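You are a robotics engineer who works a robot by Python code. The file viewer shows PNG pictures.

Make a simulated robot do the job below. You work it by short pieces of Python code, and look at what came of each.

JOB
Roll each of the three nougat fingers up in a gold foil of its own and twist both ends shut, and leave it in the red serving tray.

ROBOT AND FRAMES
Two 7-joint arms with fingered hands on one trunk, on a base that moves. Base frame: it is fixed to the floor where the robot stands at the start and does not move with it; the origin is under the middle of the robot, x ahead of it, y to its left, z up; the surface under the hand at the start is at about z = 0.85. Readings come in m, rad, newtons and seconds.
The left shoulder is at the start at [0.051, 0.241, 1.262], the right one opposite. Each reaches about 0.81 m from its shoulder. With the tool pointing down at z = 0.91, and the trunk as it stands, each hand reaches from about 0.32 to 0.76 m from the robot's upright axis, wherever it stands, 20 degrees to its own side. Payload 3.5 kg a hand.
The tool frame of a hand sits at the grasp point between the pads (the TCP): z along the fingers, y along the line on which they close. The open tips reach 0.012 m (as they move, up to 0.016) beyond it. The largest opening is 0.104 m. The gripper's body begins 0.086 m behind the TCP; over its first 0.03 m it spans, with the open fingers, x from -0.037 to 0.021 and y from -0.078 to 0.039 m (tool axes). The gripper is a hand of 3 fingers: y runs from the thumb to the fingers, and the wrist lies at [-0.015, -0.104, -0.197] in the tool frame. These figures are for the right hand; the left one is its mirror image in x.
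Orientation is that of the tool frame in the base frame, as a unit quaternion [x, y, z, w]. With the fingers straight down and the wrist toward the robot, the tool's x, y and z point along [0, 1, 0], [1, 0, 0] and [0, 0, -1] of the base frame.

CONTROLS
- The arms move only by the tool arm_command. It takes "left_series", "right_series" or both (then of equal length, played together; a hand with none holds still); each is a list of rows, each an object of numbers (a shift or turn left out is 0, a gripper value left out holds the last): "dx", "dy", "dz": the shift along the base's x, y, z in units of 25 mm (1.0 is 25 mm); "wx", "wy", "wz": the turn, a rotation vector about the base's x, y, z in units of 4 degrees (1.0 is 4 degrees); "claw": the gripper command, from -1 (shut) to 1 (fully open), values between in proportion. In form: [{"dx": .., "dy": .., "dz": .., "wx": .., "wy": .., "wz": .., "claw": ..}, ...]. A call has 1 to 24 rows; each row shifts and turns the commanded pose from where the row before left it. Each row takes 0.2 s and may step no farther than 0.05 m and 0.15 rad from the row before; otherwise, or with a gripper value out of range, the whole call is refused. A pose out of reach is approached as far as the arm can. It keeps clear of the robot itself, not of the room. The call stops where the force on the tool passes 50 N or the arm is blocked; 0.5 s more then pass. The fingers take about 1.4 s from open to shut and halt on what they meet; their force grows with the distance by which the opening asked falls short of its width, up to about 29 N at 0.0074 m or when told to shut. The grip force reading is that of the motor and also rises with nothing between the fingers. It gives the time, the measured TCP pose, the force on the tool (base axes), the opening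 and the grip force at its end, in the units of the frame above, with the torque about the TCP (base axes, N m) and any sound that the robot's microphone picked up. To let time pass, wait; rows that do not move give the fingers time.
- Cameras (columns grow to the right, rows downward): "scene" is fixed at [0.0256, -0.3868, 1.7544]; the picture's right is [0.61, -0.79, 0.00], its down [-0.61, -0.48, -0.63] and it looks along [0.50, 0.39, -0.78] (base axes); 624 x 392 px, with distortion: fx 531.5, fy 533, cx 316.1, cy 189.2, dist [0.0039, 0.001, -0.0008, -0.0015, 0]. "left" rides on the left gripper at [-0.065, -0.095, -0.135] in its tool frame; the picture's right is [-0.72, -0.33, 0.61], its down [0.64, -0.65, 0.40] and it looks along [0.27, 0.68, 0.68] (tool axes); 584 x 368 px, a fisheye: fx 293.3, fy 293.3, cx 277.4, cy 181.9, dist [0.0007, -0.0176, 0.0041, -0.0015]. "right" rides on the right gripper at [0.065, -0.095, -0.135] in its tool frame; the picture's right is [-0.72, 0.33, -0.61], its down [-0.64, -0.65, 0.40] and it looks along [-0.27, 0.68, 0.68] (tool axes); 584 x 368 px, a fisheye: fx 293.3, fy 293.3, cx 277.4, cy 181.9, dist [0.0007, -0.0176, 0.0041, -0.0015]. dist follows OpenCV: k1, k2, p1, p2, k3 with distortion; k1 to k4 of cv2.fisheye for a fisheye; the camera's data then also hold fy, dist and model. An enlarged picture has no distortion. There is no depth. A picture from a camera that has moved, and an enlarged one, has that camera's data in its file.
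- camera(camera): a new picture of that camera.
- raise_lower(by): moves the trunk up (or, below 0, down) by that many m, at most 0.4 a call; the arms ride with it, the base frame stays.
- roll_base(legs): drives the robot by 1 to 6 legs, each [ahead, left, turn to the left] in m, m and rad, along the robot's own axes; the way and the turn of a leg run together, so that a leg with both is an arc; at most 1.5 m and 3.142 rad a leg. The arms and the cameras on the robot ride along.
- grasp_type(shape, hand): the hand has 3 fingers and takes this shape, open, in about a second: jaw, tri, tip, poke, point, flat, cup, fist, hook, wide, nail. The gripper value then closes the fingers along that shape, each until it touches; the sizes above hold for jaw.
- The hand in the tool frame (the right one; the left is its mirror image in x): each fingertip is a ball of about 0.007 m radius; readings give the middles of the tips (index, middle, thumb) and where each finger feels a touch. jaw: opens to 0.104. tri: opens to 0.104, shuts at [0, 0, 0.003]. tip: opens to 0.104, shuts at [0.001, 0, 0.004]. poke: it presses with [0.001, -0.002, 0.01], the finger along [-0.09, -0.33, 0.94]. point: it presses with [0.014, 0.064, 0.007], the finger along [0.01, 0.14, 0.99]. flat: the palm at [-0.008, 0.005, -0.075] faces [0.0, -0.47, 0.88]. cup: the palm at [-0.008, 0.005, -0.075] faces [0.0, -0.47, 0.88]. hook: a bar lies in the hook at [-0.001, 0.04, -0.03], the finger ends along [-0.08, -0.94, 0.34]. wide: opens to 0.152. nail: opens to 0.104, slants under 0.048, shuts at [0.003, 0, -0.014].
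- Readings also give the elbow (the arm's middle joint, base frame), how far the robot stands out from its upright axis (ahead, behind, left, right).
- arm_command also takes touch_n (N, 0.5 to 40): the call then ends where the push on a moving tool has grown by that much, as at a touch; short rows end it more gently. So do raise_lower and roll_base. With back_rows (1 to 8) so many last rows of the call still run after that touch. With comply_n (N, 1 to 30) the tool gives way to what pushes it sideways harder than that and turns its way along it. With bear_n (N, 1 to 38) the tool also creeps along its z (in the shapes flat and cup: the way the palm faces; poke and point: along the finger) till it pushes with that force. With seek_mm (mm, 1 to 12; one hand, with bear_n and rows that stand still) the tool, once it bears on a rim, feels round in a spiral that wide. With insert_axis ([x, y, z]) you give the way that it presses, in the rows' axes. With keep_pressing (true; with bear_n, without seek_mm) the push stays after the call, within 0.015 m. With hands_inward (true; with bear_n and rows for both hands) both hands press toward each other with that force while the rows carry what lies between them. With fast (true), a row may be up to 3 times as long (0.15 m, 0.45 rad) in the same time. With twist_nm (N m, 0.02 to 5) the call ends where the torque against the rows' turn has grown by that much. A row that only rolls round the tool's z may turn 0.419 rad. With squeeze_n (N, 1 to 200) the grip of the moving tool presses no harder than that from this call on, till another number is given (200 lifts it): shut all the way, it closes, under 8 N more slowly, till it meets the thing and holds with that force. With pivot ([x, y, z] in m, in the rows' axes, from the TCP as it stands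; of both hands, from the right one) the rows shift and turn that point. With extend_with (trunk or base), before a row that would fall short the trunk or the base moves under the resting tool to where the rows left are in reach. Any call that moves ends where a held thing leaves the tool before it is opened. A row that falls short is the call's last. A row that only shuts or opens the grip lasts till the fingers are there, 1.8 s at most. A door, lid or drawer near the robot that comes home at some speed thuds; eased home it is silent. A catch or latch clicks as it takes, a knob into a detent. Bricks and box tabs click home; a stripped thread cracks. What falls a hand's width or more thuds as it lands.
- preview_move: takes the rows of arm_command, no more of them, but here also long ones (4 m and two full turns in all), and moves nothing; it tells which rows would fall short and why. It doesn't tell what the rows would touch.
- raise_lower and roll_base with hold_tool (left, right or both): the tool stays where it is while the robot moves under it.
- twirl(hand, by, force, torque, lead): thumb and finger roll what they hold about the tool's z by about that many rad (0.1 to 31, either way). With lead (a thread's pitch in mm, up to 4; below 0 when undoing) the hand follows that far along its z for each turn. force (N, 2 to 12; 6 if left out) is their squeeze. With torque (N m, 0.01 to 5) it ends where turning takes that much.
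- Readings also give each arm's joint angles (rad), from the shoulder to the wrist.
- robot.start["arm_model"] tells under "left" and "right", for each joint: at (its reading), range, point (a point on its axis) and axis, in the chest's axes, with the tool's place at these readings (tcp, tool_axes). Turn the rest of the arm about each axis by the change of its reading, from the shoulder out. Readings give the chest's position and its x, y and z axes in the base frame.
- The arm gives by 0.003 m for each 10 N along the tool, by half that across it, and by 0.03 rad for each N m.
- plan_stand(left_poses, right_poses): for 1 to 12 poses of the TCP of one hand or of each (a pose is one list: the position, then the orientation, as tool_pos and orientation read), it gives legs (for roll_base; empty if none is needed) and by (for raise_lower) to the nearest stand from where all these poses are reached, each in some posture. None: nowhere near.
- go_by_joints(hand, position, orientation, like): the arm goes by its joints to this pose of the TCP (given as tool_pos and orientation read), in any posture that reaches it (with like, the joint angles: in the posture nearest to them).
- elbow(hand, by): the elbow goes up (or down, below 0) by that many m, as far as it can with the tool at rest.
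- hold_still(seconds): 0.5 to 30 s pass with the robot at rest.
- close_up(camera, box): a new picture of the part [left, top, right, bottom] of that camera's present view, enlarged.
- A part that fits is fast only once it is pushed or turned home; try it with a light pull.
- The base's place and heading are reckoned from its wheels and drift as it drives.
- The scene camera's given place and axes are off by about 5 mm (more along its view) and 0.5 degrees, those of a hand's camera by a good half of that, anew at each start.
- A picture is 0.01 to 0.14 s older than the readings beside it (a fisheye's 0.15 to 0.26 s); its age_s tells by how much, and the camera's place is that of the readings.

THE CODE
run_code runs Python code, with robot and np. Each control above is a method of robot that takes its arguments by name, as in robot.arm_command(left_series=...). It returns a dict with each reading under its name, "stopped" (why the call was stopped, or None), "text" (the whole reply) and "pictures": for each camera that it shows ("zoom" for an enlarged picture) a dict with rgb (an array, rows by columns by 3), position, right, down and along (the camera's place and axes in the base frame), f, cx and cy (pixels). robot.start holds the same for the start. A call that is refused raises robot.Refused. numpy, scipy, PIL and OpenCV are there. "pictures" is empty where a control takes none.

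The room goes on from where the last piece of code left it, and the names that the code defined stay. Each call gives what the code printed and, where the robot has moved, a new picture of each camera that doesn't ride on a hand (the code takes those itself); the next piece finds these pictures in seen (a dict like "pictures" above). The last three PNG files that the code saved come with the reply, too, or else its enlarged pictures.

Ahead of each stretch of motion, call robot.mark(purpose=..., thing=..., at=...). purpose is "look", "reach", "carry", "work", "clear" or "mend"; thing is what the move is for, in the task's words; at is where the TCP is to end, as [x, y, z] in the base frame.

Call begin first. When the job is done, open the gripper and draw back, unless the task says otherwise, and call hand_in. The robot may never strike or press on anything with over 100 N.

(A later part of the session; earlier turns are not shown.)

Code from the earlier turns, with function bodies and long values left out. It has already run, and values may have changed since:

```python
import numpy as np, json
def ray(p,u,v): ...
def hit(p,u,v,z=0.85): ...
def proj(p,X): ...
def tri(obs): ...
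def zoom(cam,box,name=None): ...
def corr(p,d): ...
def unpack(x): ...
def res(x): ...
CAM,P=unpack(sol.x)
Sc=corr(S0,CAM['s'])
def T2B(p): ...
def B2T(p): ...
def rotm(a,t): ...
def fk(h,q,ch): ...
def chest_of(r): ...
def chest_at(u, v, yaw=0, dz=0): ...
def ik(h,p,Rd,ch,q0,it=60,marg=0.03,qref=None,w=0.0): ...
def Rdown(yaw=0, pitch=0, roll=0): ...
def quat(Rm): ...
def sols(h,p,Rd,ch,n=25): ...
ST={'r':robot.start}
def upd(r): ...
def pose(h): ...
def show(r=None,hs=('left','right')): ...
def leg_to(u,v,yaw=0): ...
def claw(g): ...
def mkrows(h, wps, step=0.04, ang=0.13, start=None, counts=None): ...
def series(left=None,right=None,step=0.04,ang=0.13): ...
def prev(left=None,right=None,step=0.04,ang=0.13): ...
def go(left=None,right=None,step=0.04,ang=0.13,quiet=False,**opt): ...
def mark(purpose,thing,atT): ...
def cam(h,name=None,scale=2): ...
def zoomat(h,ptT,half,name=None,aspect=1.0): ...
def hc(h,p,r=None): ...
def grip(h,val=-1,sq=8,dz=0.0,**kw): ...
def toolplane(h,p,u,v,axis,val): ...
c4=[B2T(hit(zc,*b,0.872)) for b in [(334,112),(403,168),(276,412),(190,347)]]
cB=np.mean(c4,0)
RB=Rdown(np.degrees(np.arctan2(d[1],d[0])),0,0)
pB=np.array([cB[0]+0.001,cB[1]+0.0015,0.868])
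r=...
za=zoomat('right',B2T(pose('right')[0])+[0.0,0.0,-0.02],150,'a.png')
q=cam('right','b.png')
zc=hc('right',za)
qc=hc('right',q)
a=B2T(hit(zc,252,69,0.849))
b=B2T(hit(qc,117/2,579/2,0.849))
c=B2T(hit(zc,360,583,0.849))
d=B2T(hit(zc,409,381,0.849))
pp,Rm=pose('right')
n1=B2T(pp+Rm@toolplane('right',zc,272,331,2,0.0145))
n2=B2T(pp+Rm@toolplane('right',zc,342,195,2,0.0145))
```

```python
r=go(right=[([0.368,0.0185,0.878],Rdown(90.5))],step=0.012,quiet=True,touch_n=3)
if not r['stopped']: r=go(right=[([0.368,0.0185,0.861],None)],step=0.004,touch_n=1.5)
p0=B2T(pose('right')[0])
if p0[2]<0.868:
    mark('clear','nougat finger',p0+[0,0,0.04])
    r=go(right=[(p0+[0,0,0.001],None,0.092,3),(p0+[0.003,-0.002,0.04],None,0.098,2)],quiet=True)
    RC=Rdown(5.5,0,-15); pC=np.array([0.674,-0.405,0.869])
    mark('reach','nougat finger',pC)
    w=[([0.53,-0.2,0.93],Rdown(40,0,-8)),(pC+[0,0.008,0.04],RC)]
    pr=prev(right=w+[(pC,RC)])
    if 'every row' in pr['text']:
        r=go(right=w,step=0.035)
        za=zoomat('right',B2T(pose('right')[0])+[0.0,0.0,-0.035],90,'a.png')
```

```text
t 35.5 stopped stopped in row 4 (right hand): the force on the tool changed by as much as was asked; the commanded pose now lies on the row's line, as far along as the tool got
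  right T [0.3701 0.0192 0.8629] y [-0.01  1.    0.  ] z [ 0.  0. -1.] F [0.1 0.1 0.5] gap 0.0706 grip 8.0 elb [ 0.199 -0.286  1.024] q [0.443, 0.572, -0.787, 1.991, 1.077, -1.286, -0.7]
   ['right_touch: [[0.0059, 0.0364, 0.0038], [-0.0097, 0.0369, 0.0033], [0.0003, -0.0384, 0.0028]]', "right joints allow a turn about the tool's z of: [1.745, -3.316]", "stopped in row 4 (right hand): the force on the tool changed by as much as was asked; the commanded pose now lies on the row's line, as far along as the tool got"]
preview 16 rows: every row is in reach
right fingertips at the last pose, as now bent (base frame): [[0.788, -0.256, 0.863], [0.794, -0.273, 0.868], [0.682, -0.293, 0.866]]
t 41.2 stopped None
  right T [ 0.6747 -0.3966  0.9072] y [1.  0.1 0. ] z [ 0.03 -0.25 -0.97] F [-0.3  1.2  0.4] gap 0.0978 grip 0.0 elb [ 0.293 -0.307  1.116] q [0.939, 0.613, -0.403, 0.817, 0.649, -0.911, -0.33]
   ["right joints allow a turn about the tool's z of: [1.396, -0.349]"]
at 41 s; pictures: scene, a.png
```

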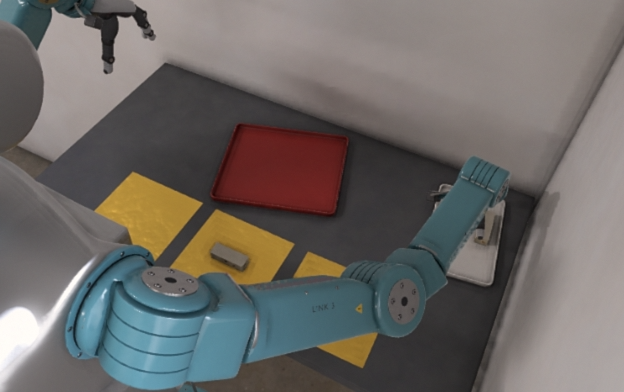

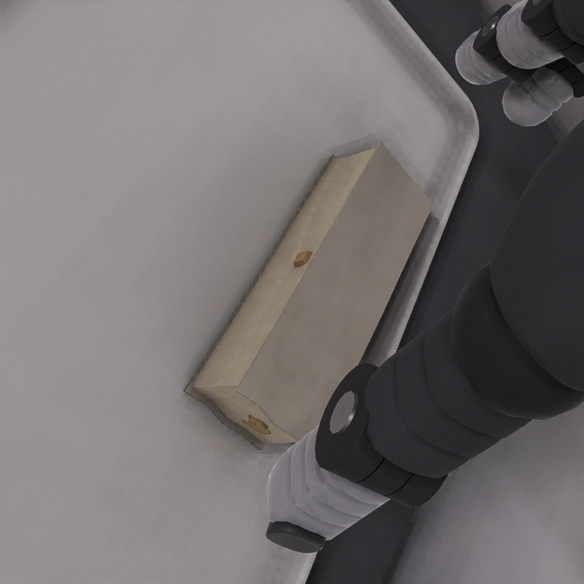

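```python
zc=hc('right',za)
c4=[B2T(hit(zc,*b,0.872)) for b in [(381,142),(434,205),(238,390)]]; cC=(c4[1]+c4[2])/2; d=c4[0]-c4[2]; yaw=np.degrees(np.arctan2(d[1],d[0]))
print(c4,cC,yaw,[B2T(hit(zc,*b,0.8535)) for b in [(333,156),(184,390),(261,449)]])
RC=Rdown(yaw,0,-15)
pC=np.array([cC[0]+0.001,cC[1]+0.003,0.868])
r=go(right=[(pC+[0,0.001,0.025],RC,0.094),(pC,RC)],step=0.008,touch_n=2.5)
za=zoomat('right',B2T(pose('right')[0]),100,'a.png')
```

```text
[array([ 0.7101, -0.3917,  0.872 ]), array([ 0.7125, -0.4177,  0.872 ]), array([ 0.636 , -0.3981,  0.872 ])] [ 0.6742 -0.4079  0.872 ] 4.9699140205355095 [array([ 0.7091, -0.3916,  0.8535]), array([ 0.6355, -0.3974,  0.8535]), array([ 0.6384, -0.4232,  0.8535])]
t 43.4 stopped None
  right T [ 0.6746 -0.4045  0.8681] y [ 1.    0.09 -0.  ] z [ 0.02 -0.26 -0.97] F [ 0.1  0.8 -0.1] gap 0.0945 grip 0.0 elb [ 0.304 -0.293  1.116] q [0.974, 0.553, -0.405, 0.606, 0.667, -0.773, -0.428]
   ["right joints allow a turn about the tool's z of: [1.047, 0.0]"]
at 43 s; pictures: scene, a.png
```

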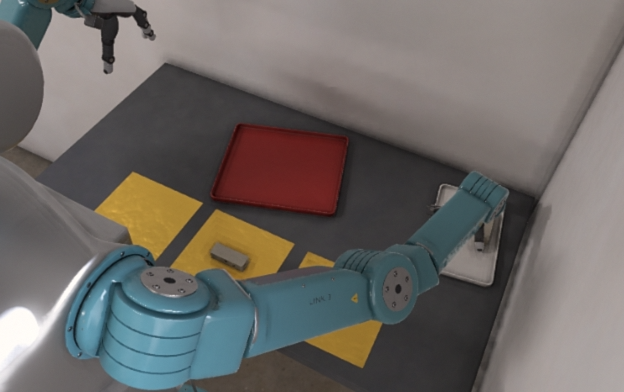

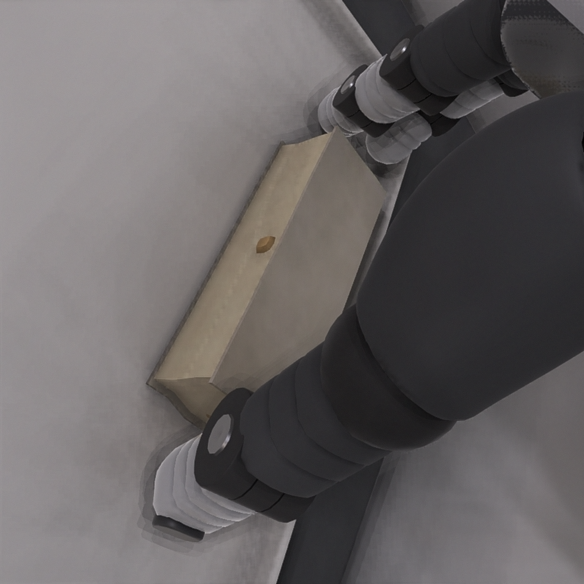

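```python
r=grip('right')
if r['right_finger_gap']>0.065:
    mark('carry','nougat finger',[0.368,0.242,0.864])
    p0=B2T(pose('right')[0])
    w=[(p0+[-0.005,0.012,0.035],None,None,2),([0.53,-0.10,0.935],Rdown(45,0,-15)),([0.39,0.19,0.92],Rdown(85,0,-15)),([0.368,0.242,0.893],Rdown(90.5,0,-15))]
    pr=prev(right=w+[([0.368,0.242,0.865],None)])
    if 'every row' in pr['text']: r=go(right=w,step=0.04)
za=zoomat('right',B2T(pose('right')[0])+[0.0,0.0,-0.02],150,'a.png'); q=cam('right','b.png')
```

```text
t 44.7 stopped None
  right T [ 0.6743 -0.4048  0.8681] y [ 1.    0.09 -0.  ] z [ 0.02 -0.26 -0.97] F [-1.6  0.8  0.8] gap 0.0797 grip 8.6 elb [ 0.304 -0.293  1.116] q [0.972, 0.555, -0.405, 0.606, 0.667, -0.773, -0.428]
   ['right_touch: [[0.0078, 0.041, -0.007], [-0.0111, 0.0412, 0.0035], [0.001, -0.0342, 0.0037]]', "right joints allow a turn about the tool's z of: [1.047, 0.0]"]
preview 23 rows: every row is in reach
right fingertips at the last pose, as now bent (base frame): [[0.305, 0.353, 0.859], [0.322, 0.351, 0.864], [0.327, 0.265, 0.861]]
t 49.7 stopped None
  right T [0.3654 0.2415 0.8929] y [-0.01  1.   -0.  ] z [ 0.26 -0.   -0.96] F [ 0.6 -0.1 -0.2] gap 0.0776 grip 8.8 elb [ 0.253 -0.119  1.011] q [0.623, 0.005, -1.178, 1.785, 0.476, -1.264, -0.344]
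   ['right_touch: [-, [-0.0112, 0.041, 0.004], [-0.0005, -0.0347, 0.0047]]', "right joints allow a turn about the tool's z of: [0.524, -1.571]"]
at 50 s; pictures: scene, a.png, b.png
```

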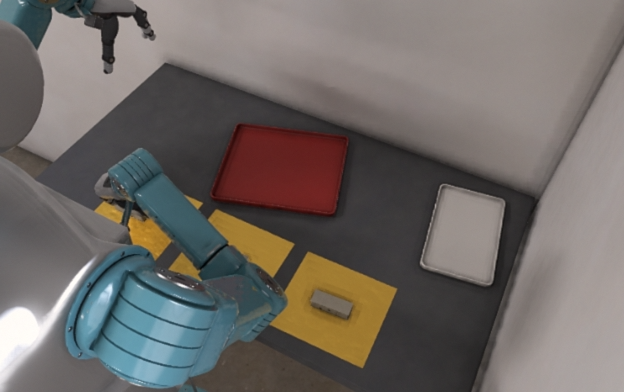

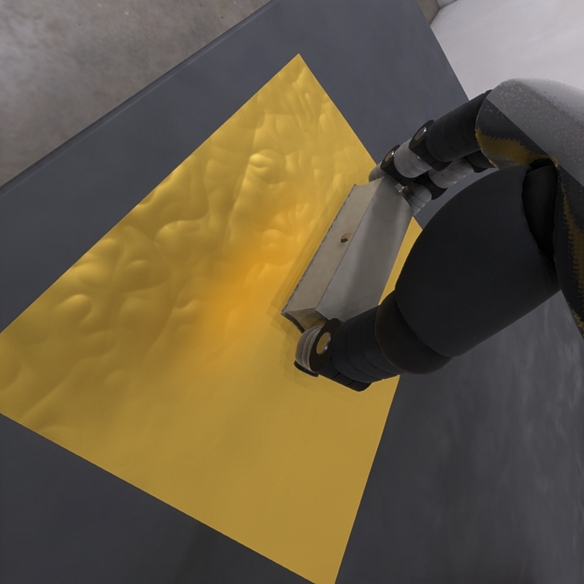

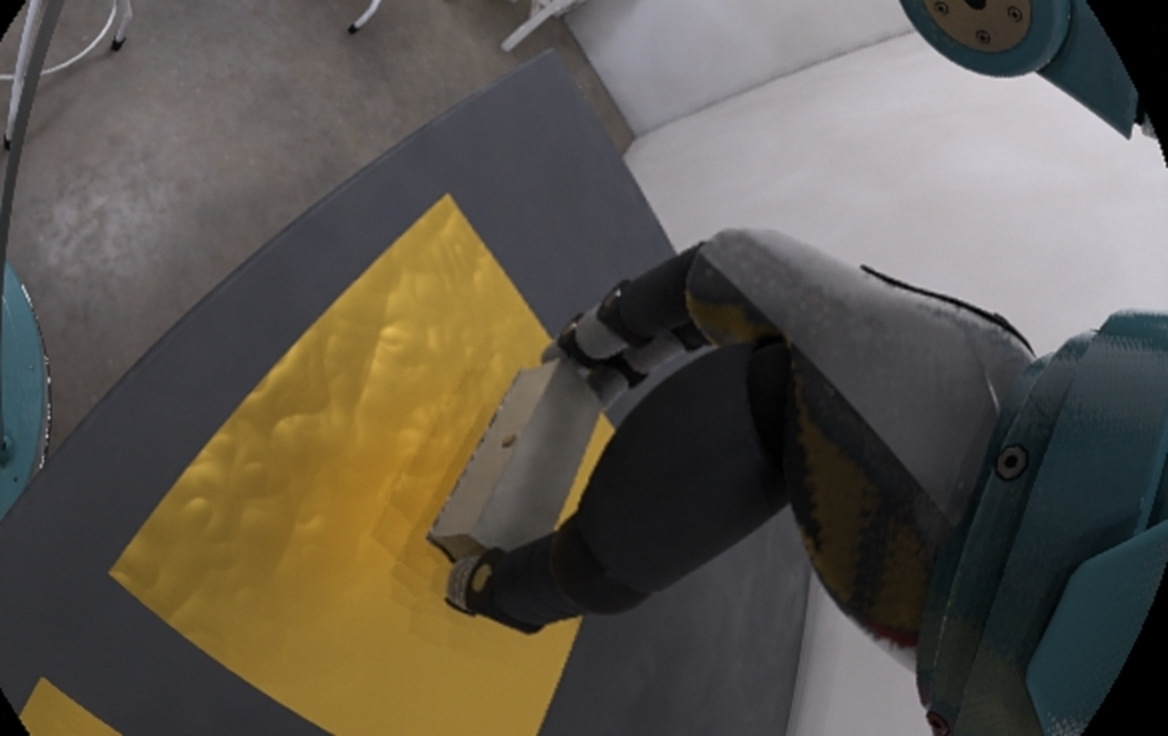

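```python
zc=hc('right',za); qc=hc('right',q)
a=B2T(hit(zc,299,53,0.849)); b=B2T(hit(qc,108/2,573/2,0.849)); c=B2T(hit(zc,336,583,0.849)); d=B2T(hit(zc,399,377,0.849))
print('NL',a,B2T(P['f1NL']),'NR',b,B2T(P['f1NR']),'far edge',c,d)
pp,Rm=pose('right')
for uv,y in[((281,313),-.034),((317,311),-.034),((355,184),.041),((384,177),.041),((412,208),.041)]:
    t=toolplane('right',zc,*uv,1,y); print(t,B2T(pp+Rm@t))
```

```text
NL [0.296  0.3378 0.849 ] [0.2971 0.3346 0.849 ] NR [0.2963 0.148  0.849 ] [0.2966 0.1475 0.849 ] far edge [0.4655 0.1519 0.849 ] [0.464  0.2429 0.849 ]
[ 0.016  -0.034   0.0106] [0.3532 0.2073 0.8785]
[ 0.011  -0.034  -0.0076] [0.3532 0.2074 0.8974]
[0.0145 0.041  0.0137] [0.3547 0.2823 0.8757]
[ 0.0091  0.041  -0.0031] [0.3554 0.2824 0.8933]
[-0.0124  0.041  -0.0002] [0.3769 0.2826 0.8963]
at 50 s; pictures: none, as the robot has not moved
```

```python
r=go(right=[([0.3735,0.2395,0.878],Rdown(91.5,0,-15))],step=0.012,quiet=True,touch_n=3)
if not r['stopped']: r=go(right=[([0.3735,0.2395,0.861],None)],step=0.004,touch_n=1.5)
p0=B2T(pose('right')[0])
if p0[2]<0.870:
    mark('clear','nougat finger',p0+[0,0,0.04])
    r=go(right=[(p0+[0,0.002,0.001],None,0.098,3),(p0+[0.0,0.0,0.045],None,0.10,2)])
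za=zoomat('right',B2T(pose('right')[0])+[0.0,0.0,-0.04],150,'a.png')
```

```text
t 52.6 stopped stopped in row 5 (right hand): the force on the tool changed by as much as was asked; the commanded pose now lies on the row's line, as far along as the tool got
  right T [0.3732 0.2395 0.8657] y [-0.03  1.    0.01] z [ 0.26  0.01 -0.97] F [ 0.4  0.9 -0.4] gap 0.0785 grip 8.5 elb [ 0.25  -0.127  1.006] q [0.607, 0.031, -1.182, 1.705, 0.508, -1.157, -0.41]
   ['right_touch: [[0.0068, 0.0395, -0.0068], [-0.0122, 0.0389, 0.0042], [0.001, -0.0357, 0.0041]]', "right joints allow a turn about the tool's z of: [0.698, -1.571]", "stopped in row 5 (right hand): the force on the tool changed by as much as was asked; the commanded pose now lies on the row's line, as far along as the tool got"]
t 55.0 stopped None
  right T [0.3764 0.2374 0.9103] y [-0.03  1.    0.01] z [ 0.26  0.01 -0.97] F [ 0.9 -1.   1. ] gap 0.0994 grip 0.1 elb [ 0.262 -0.121  1.014] q [0.663, 0.014, -1.147, 1.801, 0.543, -1.288, -0.365]
   ["right joints allow a turn about the tool's z of: [0.698, -1.571]"]
at 55 s; pictures: scene, a.png
```

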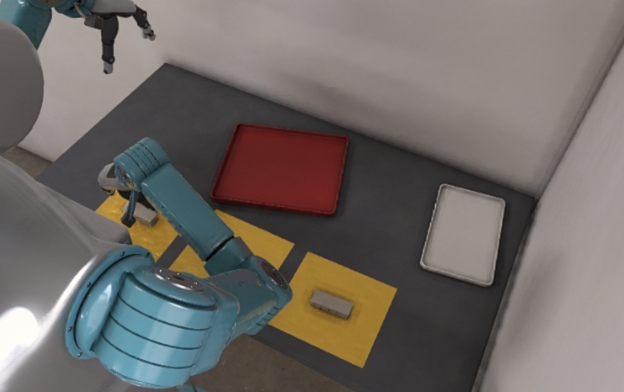

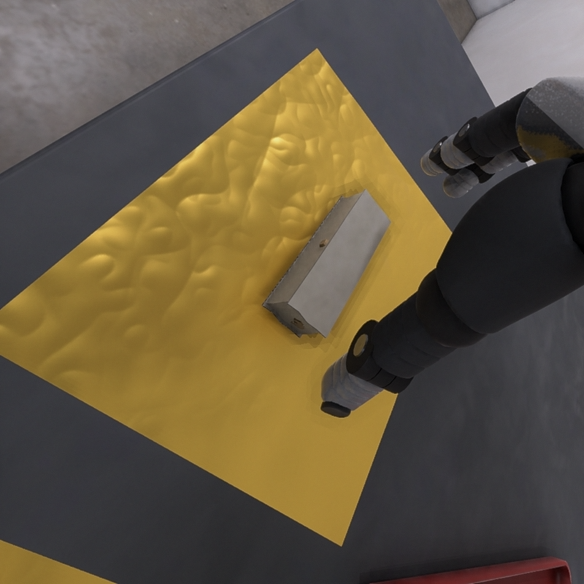

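```python
mark('reach','gold foil',[0.3725,0.0185,0.862])
r=upd(robot.roll_base(legs=[leg_to(-0.12,0.10)])); print(r['robot x, y, heading'])
w=[([0.3725,0.0185,0.895],Rdown(0.5,1.5,0),0.05)]
pr=prev(right=w+[([0.3725,0.0185,0.86],None)])
if 'every row' in pr['text']: r=go(right=w,step=0.035)
za=zoomat('right',B2T(pose('right')[0])+[-0.02,0.0,-0.04],150,'a.png'); q=cam('right','b.png'); ql=cam('left','c.png')
```

```text
[-0.1365, 0.0761, 0.178]
preview 14 rows: every row is in reach
right fingertips at the last pose, as now bent (base frame): [[0.418, 0.102, 0.858], [0.421, 0.084, 0.857], [0.307, 0.075, 0.856]]
t 59.7 stopped None
  right T [0.3729 0.0162 0.8955] y [1.   0.01 0.03] z [ 0.03  0.   -1.  ] F [-0.2 -0.3  0.1] gap 0.0522 grip 3.4 elb [ 0.074 -0.185  0.996] q [0.504, 0.206, -0.716, 1.833, -0.014, -1.496, 0.733]
   ["right joints allow a turn about the tool's z of: [1.047, -2.793]"]
at 60 s; pictures: scene, a.png, b.png, c.png
```

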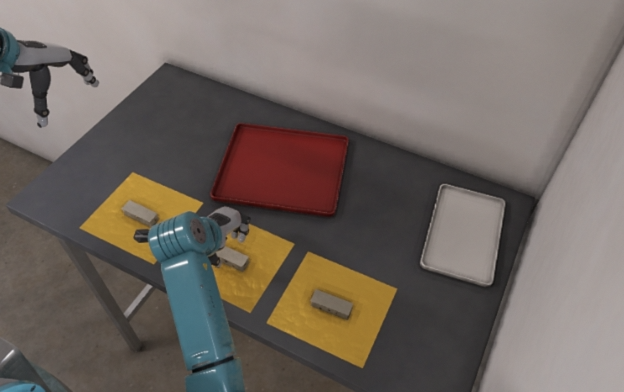

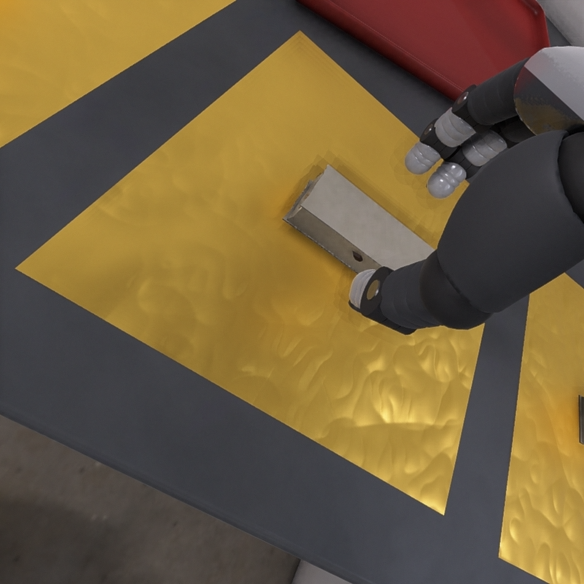

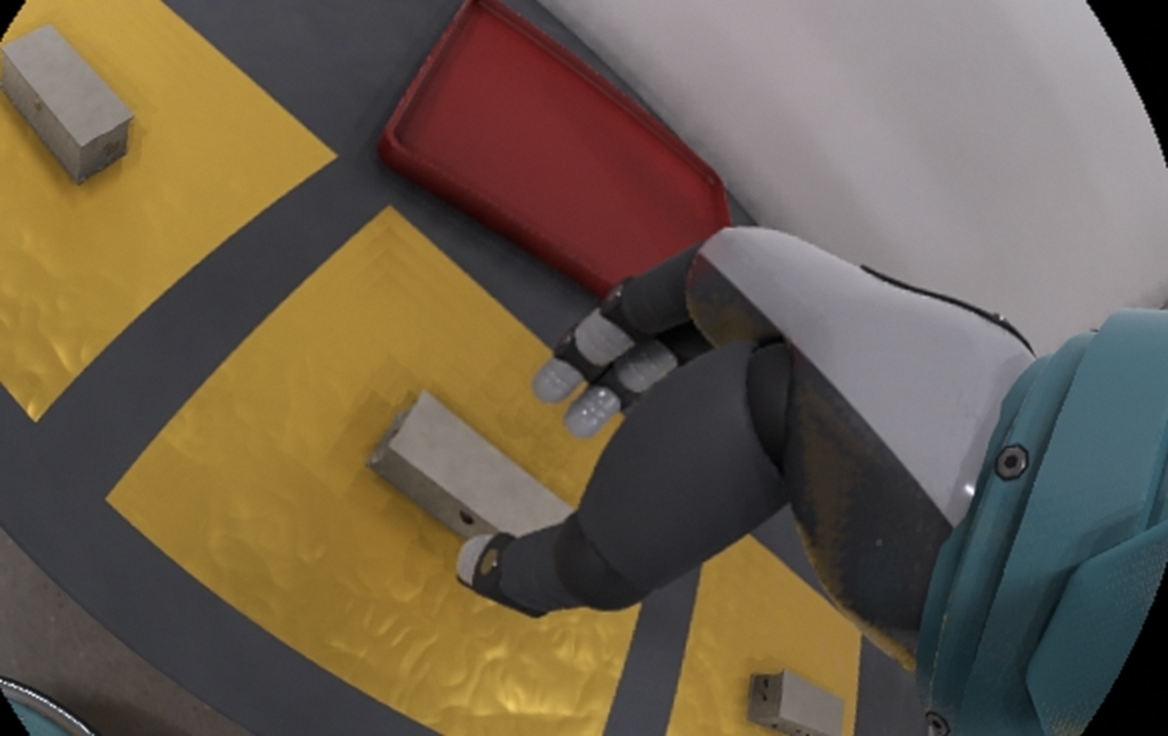

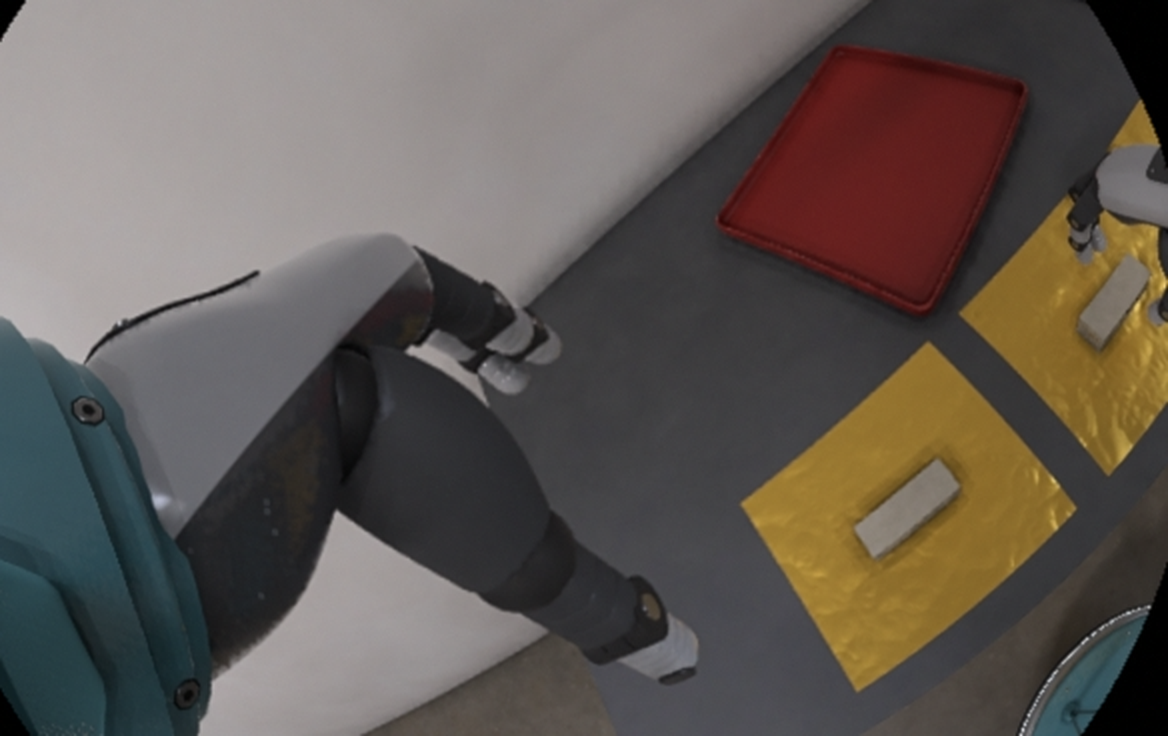

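```python
zc=hc('right',za)
for n,uv,zz in [('FL',(301,30),.849),('NL',(15,268),.849),('NR',(445,516),.849),('edge',(0,408),.849),('edge',(380,583),.849),('nTFL',(329,165),.868),('nTNL',(299,202),.868),('nBNL',(283,219),.849),('nTN',(380,262),.868)]:
    print(n,B2T(hit(zc,*uv,zz)))
print(ST['r']['right_fingertips'])
```

```text
FL [0.4665 0.1135 0.849 ]
NL [0.2963 0.113  0.849 ]
NR [ 0.2973 -0.0769  0.849 ]
edge [0.2678 0.0873 0.849 ]
edge [ 0.2701 -0.053   0.849 ]
nTFL [0.3881 0.0552 0.868 ]
nTNL [0.363  0.0565 0.868 ]
nBNL [0.3621 0.0551 0.849 ]
nTN [0.3639 0.01   0.868 ]
[[0.0071, 0.0346, 0.005], [-0.0104, 0.0331, 0.0036], [-0.0004, -0.0329, 0.003]]
at 60 s; pictures: none, as the robot has not moved
```

```python
r=go(right=[([0.3752,0.020,0.872],None)],step=0.012,quiet=True,touch_n=3)
if not r['stopped']: r=go(right=[([0.3752,0.020,0.856],None)],step=0.004,touch_n=2)
p0=B2T(pose('right')[0])
if p0[2]<0.865:
    mark('work','gold foil',p0+[-0.058,0,0])
    r=go(right=[(p0,None,None,2),(p0+[-0.058,0,0],None,None,8)],bear_n=4)
za=zoomat('right',B2T(pose('right')[0])+[-0.02,0.0,-0.01],170,'a.png'); zs=zoom('scene',[140,190,310,330],'c.png')
```

```text
t 62.6 stopped stopped in row 4 (right hand): the force on the tool changed by as much as was asked; the commanded pose now lies on the row's line, as far along as the tool got
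  right T [0.3746 0.0217 0.8639] y [1.   0.01 0.03] z [ 0.03  0.   -1.  ] F [0.5 0.  0. ] gap 0.0498 grip 0.0 elb [ 0.071 -0.188  0.996] q [0.503, 0.218, -0.77, 1.745, -0.024, -1.4, 0.789]
   ["right joints allow a turn about the tool's z of: [1.047, -2.443]", "stopped in row 4 (right hand): the force on the tool changed by as much as was asked; the commanded pose now lies on the row's line, as far along as the tool got"]
t 65.0 stopped None
  right T [0.3179 0.0216 0.8623] y [1.   0.01 0.03] z [ 0.03  0.   -1.  ] F [1.1 0.5 4.3] gap 0.0506 grip 0.1 elb [ 0.034 -0.199  0.984] q [0.368, 0.265, -0.801, 1.948, -0.103, -1.482, 0.829]
   ['right_touch: [-, -, [0.0037, -0.0371, 0.0125]]', "right joints allow a turn about the tool's z of: [0.873, -4.014]"]
at 65 s; pictures: scene, a.png, c.png
```

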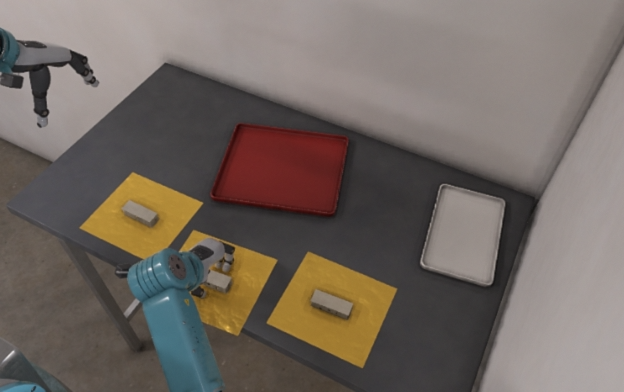

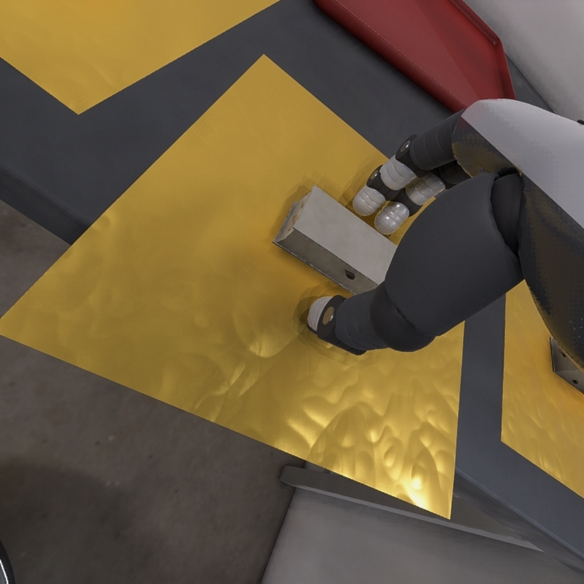

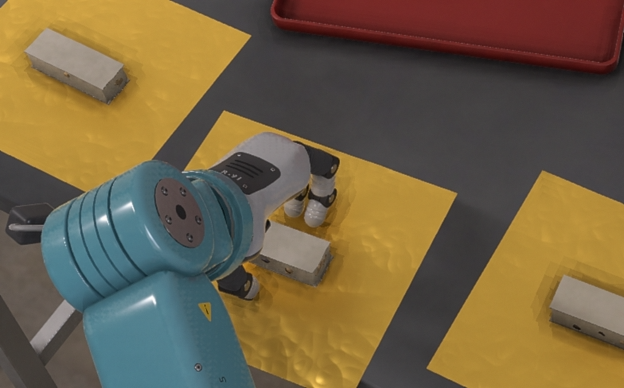

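```python
zc=hc('right',za); zsc=corr(zs,CAM['s'])
for n,uv,zz in [('FL',(264,54),.849),('Ledge',(0,317),.849),('Nedge',(0,335),.849),('Nedge',(225,426),.849),('NR',(451,520),.849),('Redge',(463,330),.849),('nTFL',(316,186),.868),('nTNL',(290,226),.868),('nBNL',(274,242),.849),('nTN',(378,287),.868)]:
    print(n,B2T(hit(zc,*uv,zz)))
print([B2T(hit(zsc,*uv,.849)) for uv in [(223,111),(457,193)]])
zs2=zoom('scene',[160,270,280,350],'c.png'); q=cam('right','b.png')
zl=zoomat('left',[0.3,0.05,0.85],60,'a.png')
```

```text
FL [0.3969 0.1245 0.849 ]
Ledge [0.2315 0.1078 0.849 ]
Nedge [0.2282 0.1042 0.849 ]
Nedge [0.2357 0.0341 0.849 ]
NR [ 0.247  -0.0806  0.849 ]
Redge [ 0.3341 -0.0711  0.849 ]
nTFL [0.328 0.058 0.868]
nTNL [0.3017 0.0577 0.868 ]
nBNL [0.3024 0.0559 0.849 ]
nTN [0.3058 0.0074 0.868 ]
[array([0.3986, 0.1246, 0.849 ]), array([ 0.4175, -0.0646,  0.849 ])]
at 65 s; pictures: c.png, b.png, a.png
```

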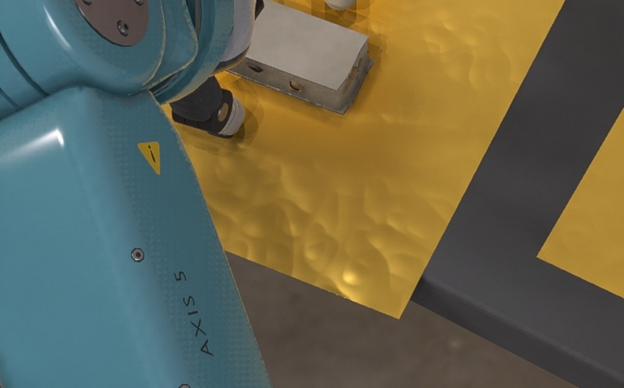

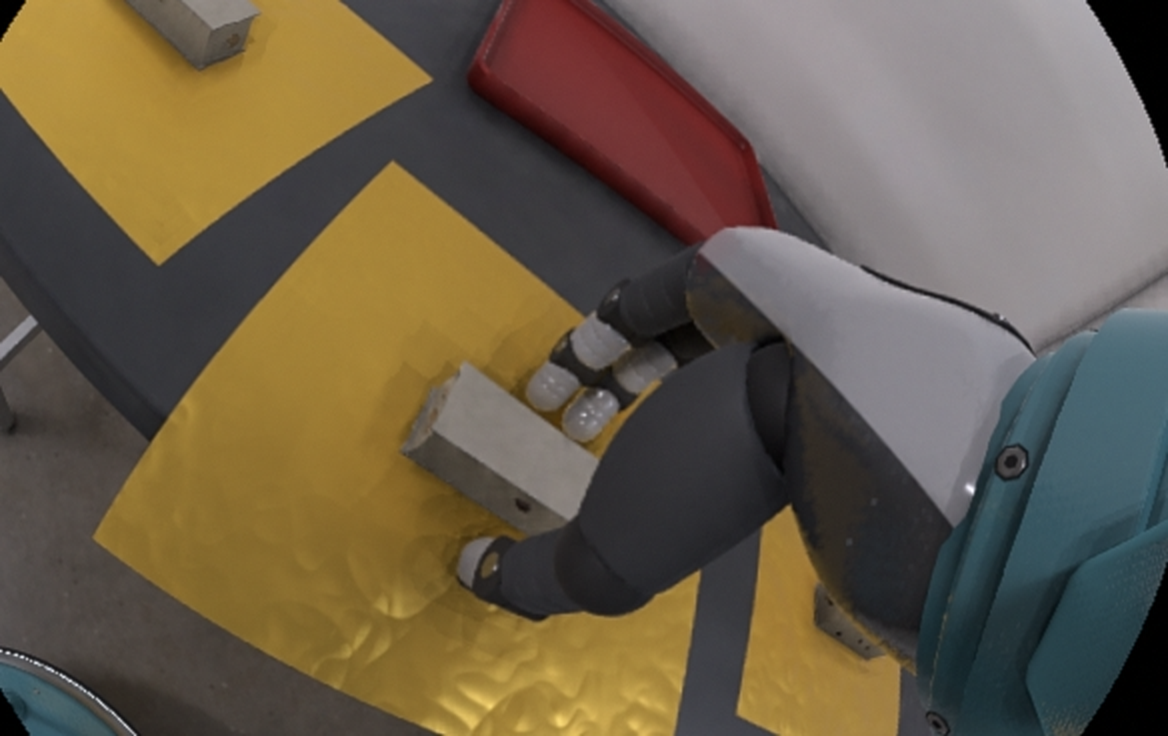

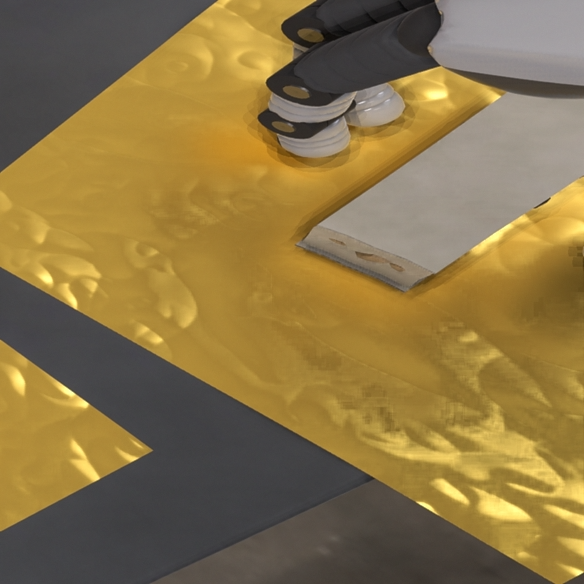

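```python
PK=dict(c=np.array([0.3175,0.0205]),yaw=5.5)
def pk(a,b,z):
    t=np.radians(PK['yaw']); return np.array([PK['c'][0]+a*np.cos(t)-b*np.sin(t),PK['c'][1]+a*np.sin(t)+b*np.cos(t),z])
def topk(pT):
    t=np.radians(PK['yaw']); d=np.array(pT[:2])-PK['c']; return np.array([d[0]*np.cos(t)+d[1]*np.sin(t),-d[0]*np.sin(t)+d[1]*np.cos(t),pT[2]])
def thumbw(a,z,th,g,b=0.0,n=None,roll=0):
    Rm=Rdown(PK['yaw'],th,roll); p=pk(a,b,z)-B2T(Rm@np.array([0,-(g/2+0.0075),0.003]))
    return (p,Rm,g) if n is None else (p,Rm,g,n)
def fingw(a,z,th,g,b=0.0,n=None,roll=0):
    Rm=Rdown(PK['yaw'],th,roll); p=pk(a,b,z)-B2T(Rm@np.array([0,(g/2+0.007),0.0038]))
    return (p,Rm,g) if n is None else (p,Rm,g,n)
def tips(h):
    pp,Rm=pose(h); return [topk(B2T(pp+Rm@np.array(t))).round(4) for t in ST['r'][h+'_fingertips']]
w=[thumbw(-0.040,0.876,8,0.056,n=2),thumbw(-0.095,0.870,27,0.085,n=3),thumbw(-0.100,0.835,45,0.10,n=3),thumbw(-0.065,0.832,45,0.10,n=2),thumbw(-0.061,0.864,45,0.10,n=3)]
pr=prev(right=w+[thumbw(-0.045,0.882,35,0.10,n=3),thumbw(-0.021,0.893,20,0.10,n=3)])
if 'every row' in pr['text']:
    mark('work','gold foil',w[-1][0]); r=go(right=w); print(tips('right'))
    za=zoomat('right',pk(-0.03,0,0.86),170,'a.png'); zl=zoomat('left',pk(-0.02,0.03,0.86),75,'b.png'); zs=zoom('scene',[150,220,290,340],'c.png')
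```

```text
preview 19 rows: every row is in reach
right fingertips at the last pose, as now bent (base frame): [[0.367, 0.1, 0.921], [0.372, 0.084, 0.921], [0.31, 0.078, 0.899]]
t 68.0 stopped None
  right T [0.293  0.0191 0.9034] y [0.71 0.06 0.7 ] z [ 0.7   0.06 -0.71] F [-0.5  0.3  0. ] gap 0.0967 grip 0.0 elb [-0.068 -0.25   0.981] q [0.031, 0.445, -0.955, 2.044, -1.136, -0.955, 1.381]
   ["right joints allow a turn about the tool's z of: [0.873, -5.411]"]
[array([0.0183, 0.006 , 0.9418]), array([ 0.0185, -0.0102,  0.941 ]), array([-0.0643,  0.001 ,  0.8602])]
at 68 s; pictures: scene, a.png, b.png, c.png
```

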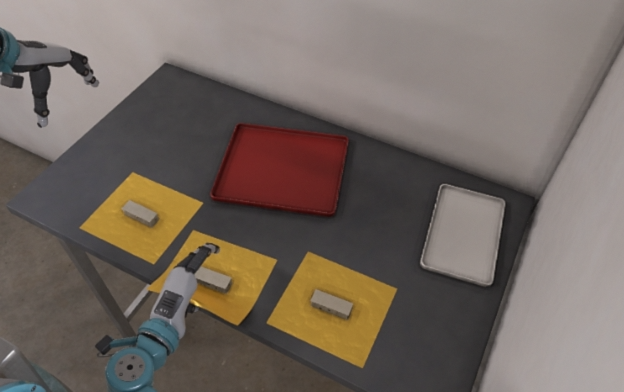

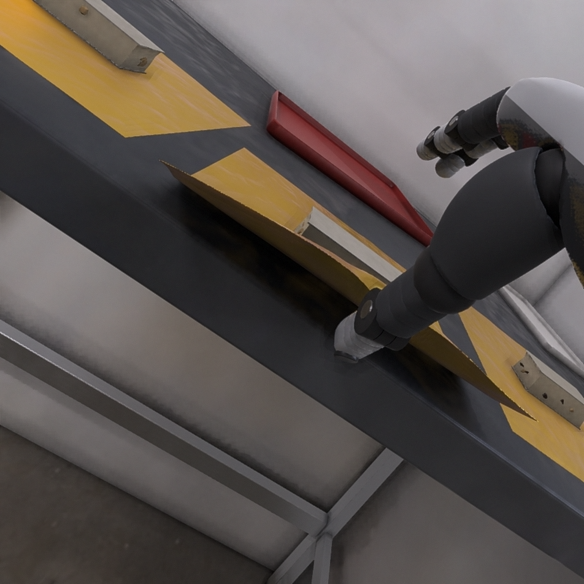

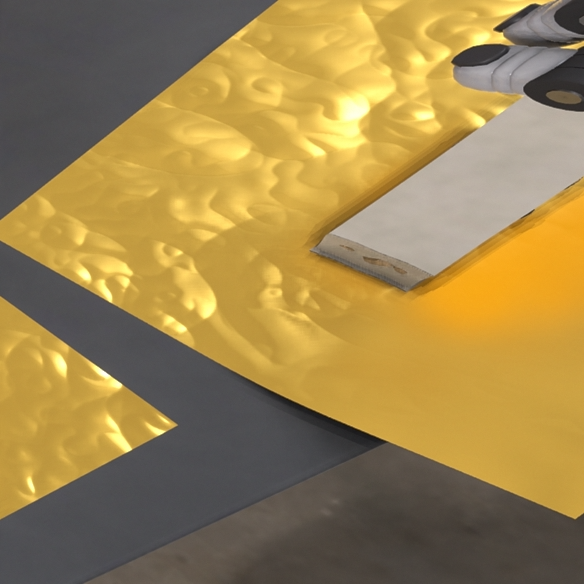

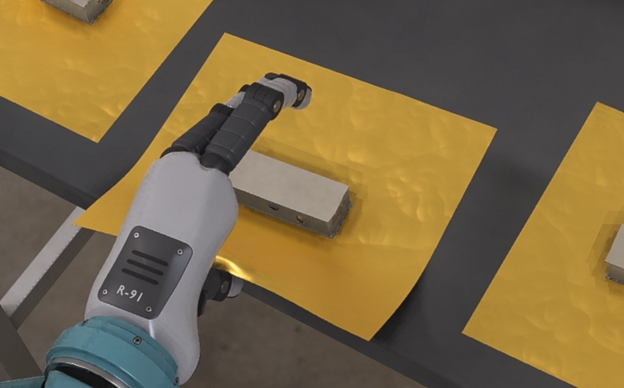

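```python
def look(tag=None,a=-0.0,zc_=0.865,half=170):
    global za,zl,zs,zc,zlc,zsc
    za=zoomat('right',pk(a,0,zc_),half,'a.png'); zc=hc('right',za)
    try: zl=zoomat('left',pk(a,0.02,zc_),70,'b.png'); zlc=hc('left',zl)
    except Exception as e: print('left',e)
    u,v=proj(Sc,T2B(pk(a,0,zc_)))[0]; zs=zoom('scene',[u-85,v-53,u+85,v+53],'c.png'); zsc=corr(zs,CAM['s'])
w=[thumbw(-0.046,0.882,38,0.10,n=4),thumbw(-0.024,0.890,25,0.10,n=4)]
mark('work','gold foil',w[-1][0]); r=go(right=w); print(tips('right')); look()
```

```text
t 70.1 stopped None
  right T [0.3439 0.022  0.9182] y [0.9  0.09 0.43] z [ 0.42  0.04 -0.9 ] F [ 0.6  0.2 -1.1] gap 0.0967 grip 0.0 elb [ 0.012 -0.232  0.984] q [0.3, 0.372, -0.853, 2.084, -0.401, -1.199, 0.913]
   ["right joints allow a turn about the tool's z of: [0.873, -5.236]"]
[array([0.0796, 0.0044, 0.9401]), array([ 0.0797, -0.0118,  0.9392]), array([-0.0254, -0.0014,  0.8908])]
at 70 s; pictures: scene, a.png, b.png, c.png
```

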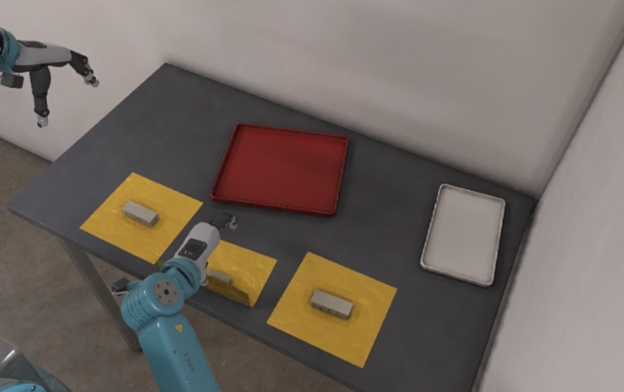

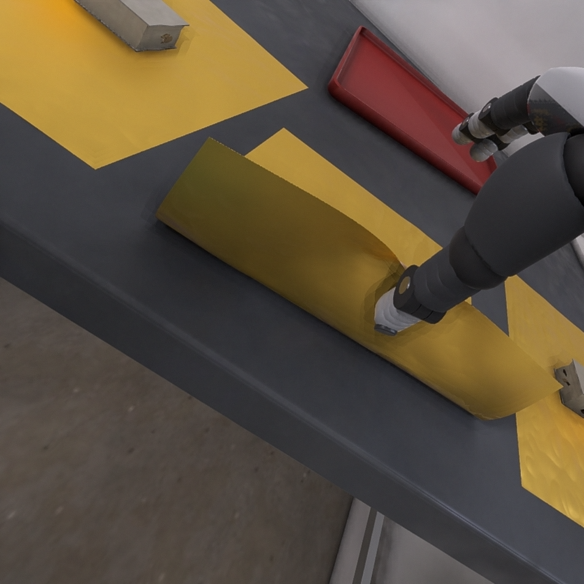

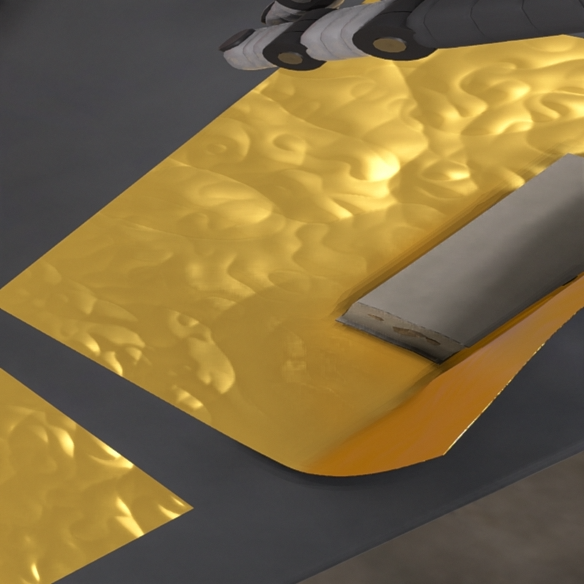

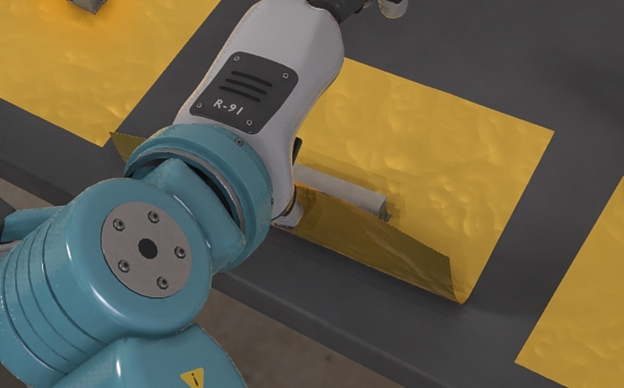

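```python
w=[thumbw(-0.008,0.888,25,0.09,n=3),thumbw(0.002,0.883,25,0.08,n=2)]
mark('work','gold foil',w[-1][0]); r=go(right=w,quiet=True)
r=go(right=[thumbw(0.002,0.874,25,0.08,n=4)],touch_n=1.5); print(tips('right')); look()
```

```text
t 73.0 stopped stopped in row 4 (right hand): the force on the tool changed by as much as was asked; the commanded pose now lies on the row's line, as far along as the tool got
  right T [0.3632 0.0254 0.9019] y [0.9  0.09 0.42] z [ 0.42  0.04 -0.91] F [-0.1 -1.3  0.3] gap 0.0816 grip 0.1 elb [ 0.018 -0.223  0.986] q [0.323, 0.347, -0.846, 1.986, -0.396, -1.14, 0.922]
   ['right_touch: [-, -, [0.0026, -0.0536, 0.0109]]', "right joints allow a turn about the tool's z of: [0.698, -5.236]", "stopped in row 4 (right hand): the force on the tool changed by as much as was asked; the commanded pose now lies on the row's line, as far along as the tool got"]
[array([0.0907, 0.0074, 0.9175]), array([ 0.0914, -0.0107,  0.9179]), array([0.0039, 0.0005, 0.879 ])]
at 73 s; pictures: scene, a.png, b.png, c.png
```

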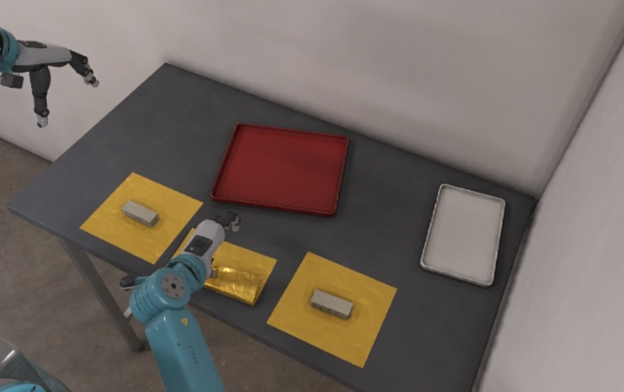

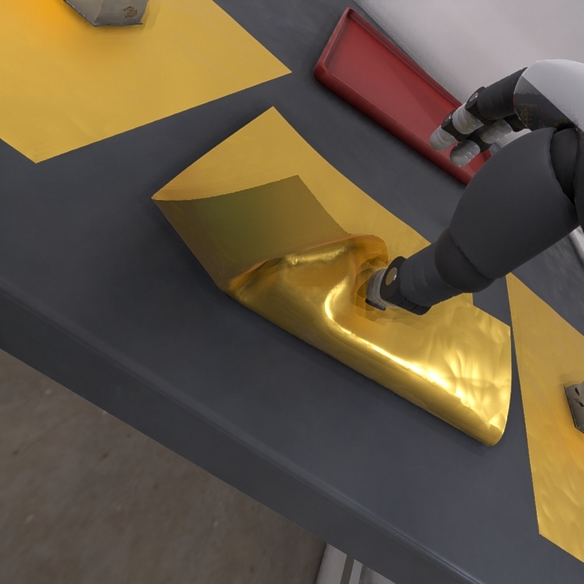

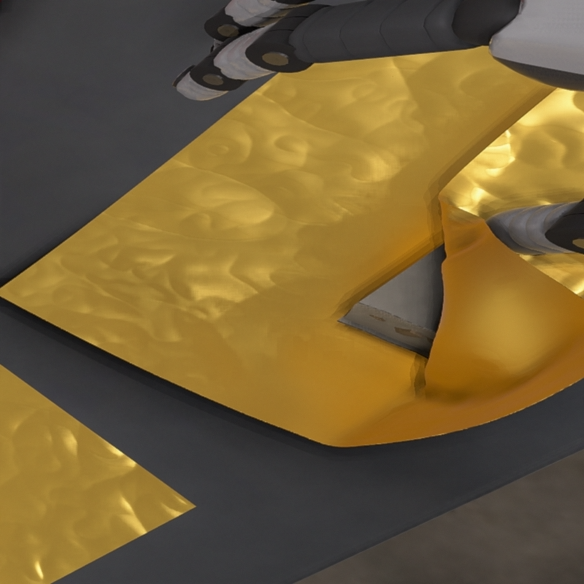

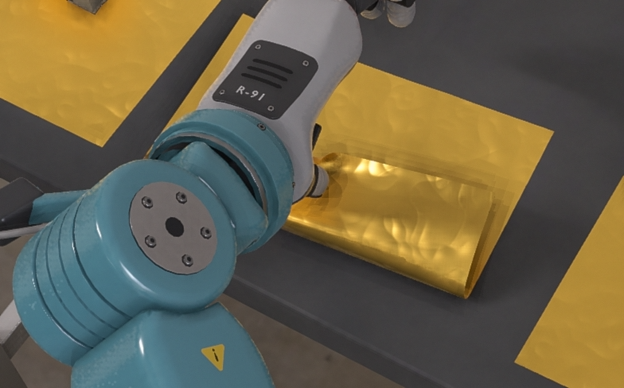

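```python
def T3(*o):
    X,e=tri(list(o)); return topk(B2T(X)).round(4),e
print('flap corner',T3((zc,299,175),(zlc,424,398)))
print('bend left end',T3((zc,151,198),(zlc,340,447)))
print('far left',T3((zc,274,106),(zlc,0,293)))
print('kink top',T3((zc,350,233),(zlc,443,262)))
print('right: flap corner',T3((zc,511,327),(zsc,494,187)),'bend',T3((zc,495,444),(zsc,467,297)))
z7=zoomat('left',pk(-0.01,0.04,0.87),60,'b.png',1.0); z8=zoomat('right',pk(-0.01,0.04,0.87),85,'a.png')
q=cam('left','c.png')
```

```text
flap corner (array([-0.0131,  0.0672,  0.909 ]), [0.0095, 0.0095])
bend left end (array([-0.0152,  0.0883,  0.8745]), [0.0006, 0.0006])
far left (array([0.0879, 0.0937, 0.8618]), [0.0004, 0.0004])
kink top (array([0.0076, 0.0263, 0.8903]), [0.001, 0.001])
right: flap corner (array([ 0.0316, -0.0896,  0.8816]), [0.0003, 0.0003]) bend (array([-0.016 , -0.0957,  0.8564]), [0.0016, 0.0016])
at 73 s; pictures: b.png, a.png, c.png
```

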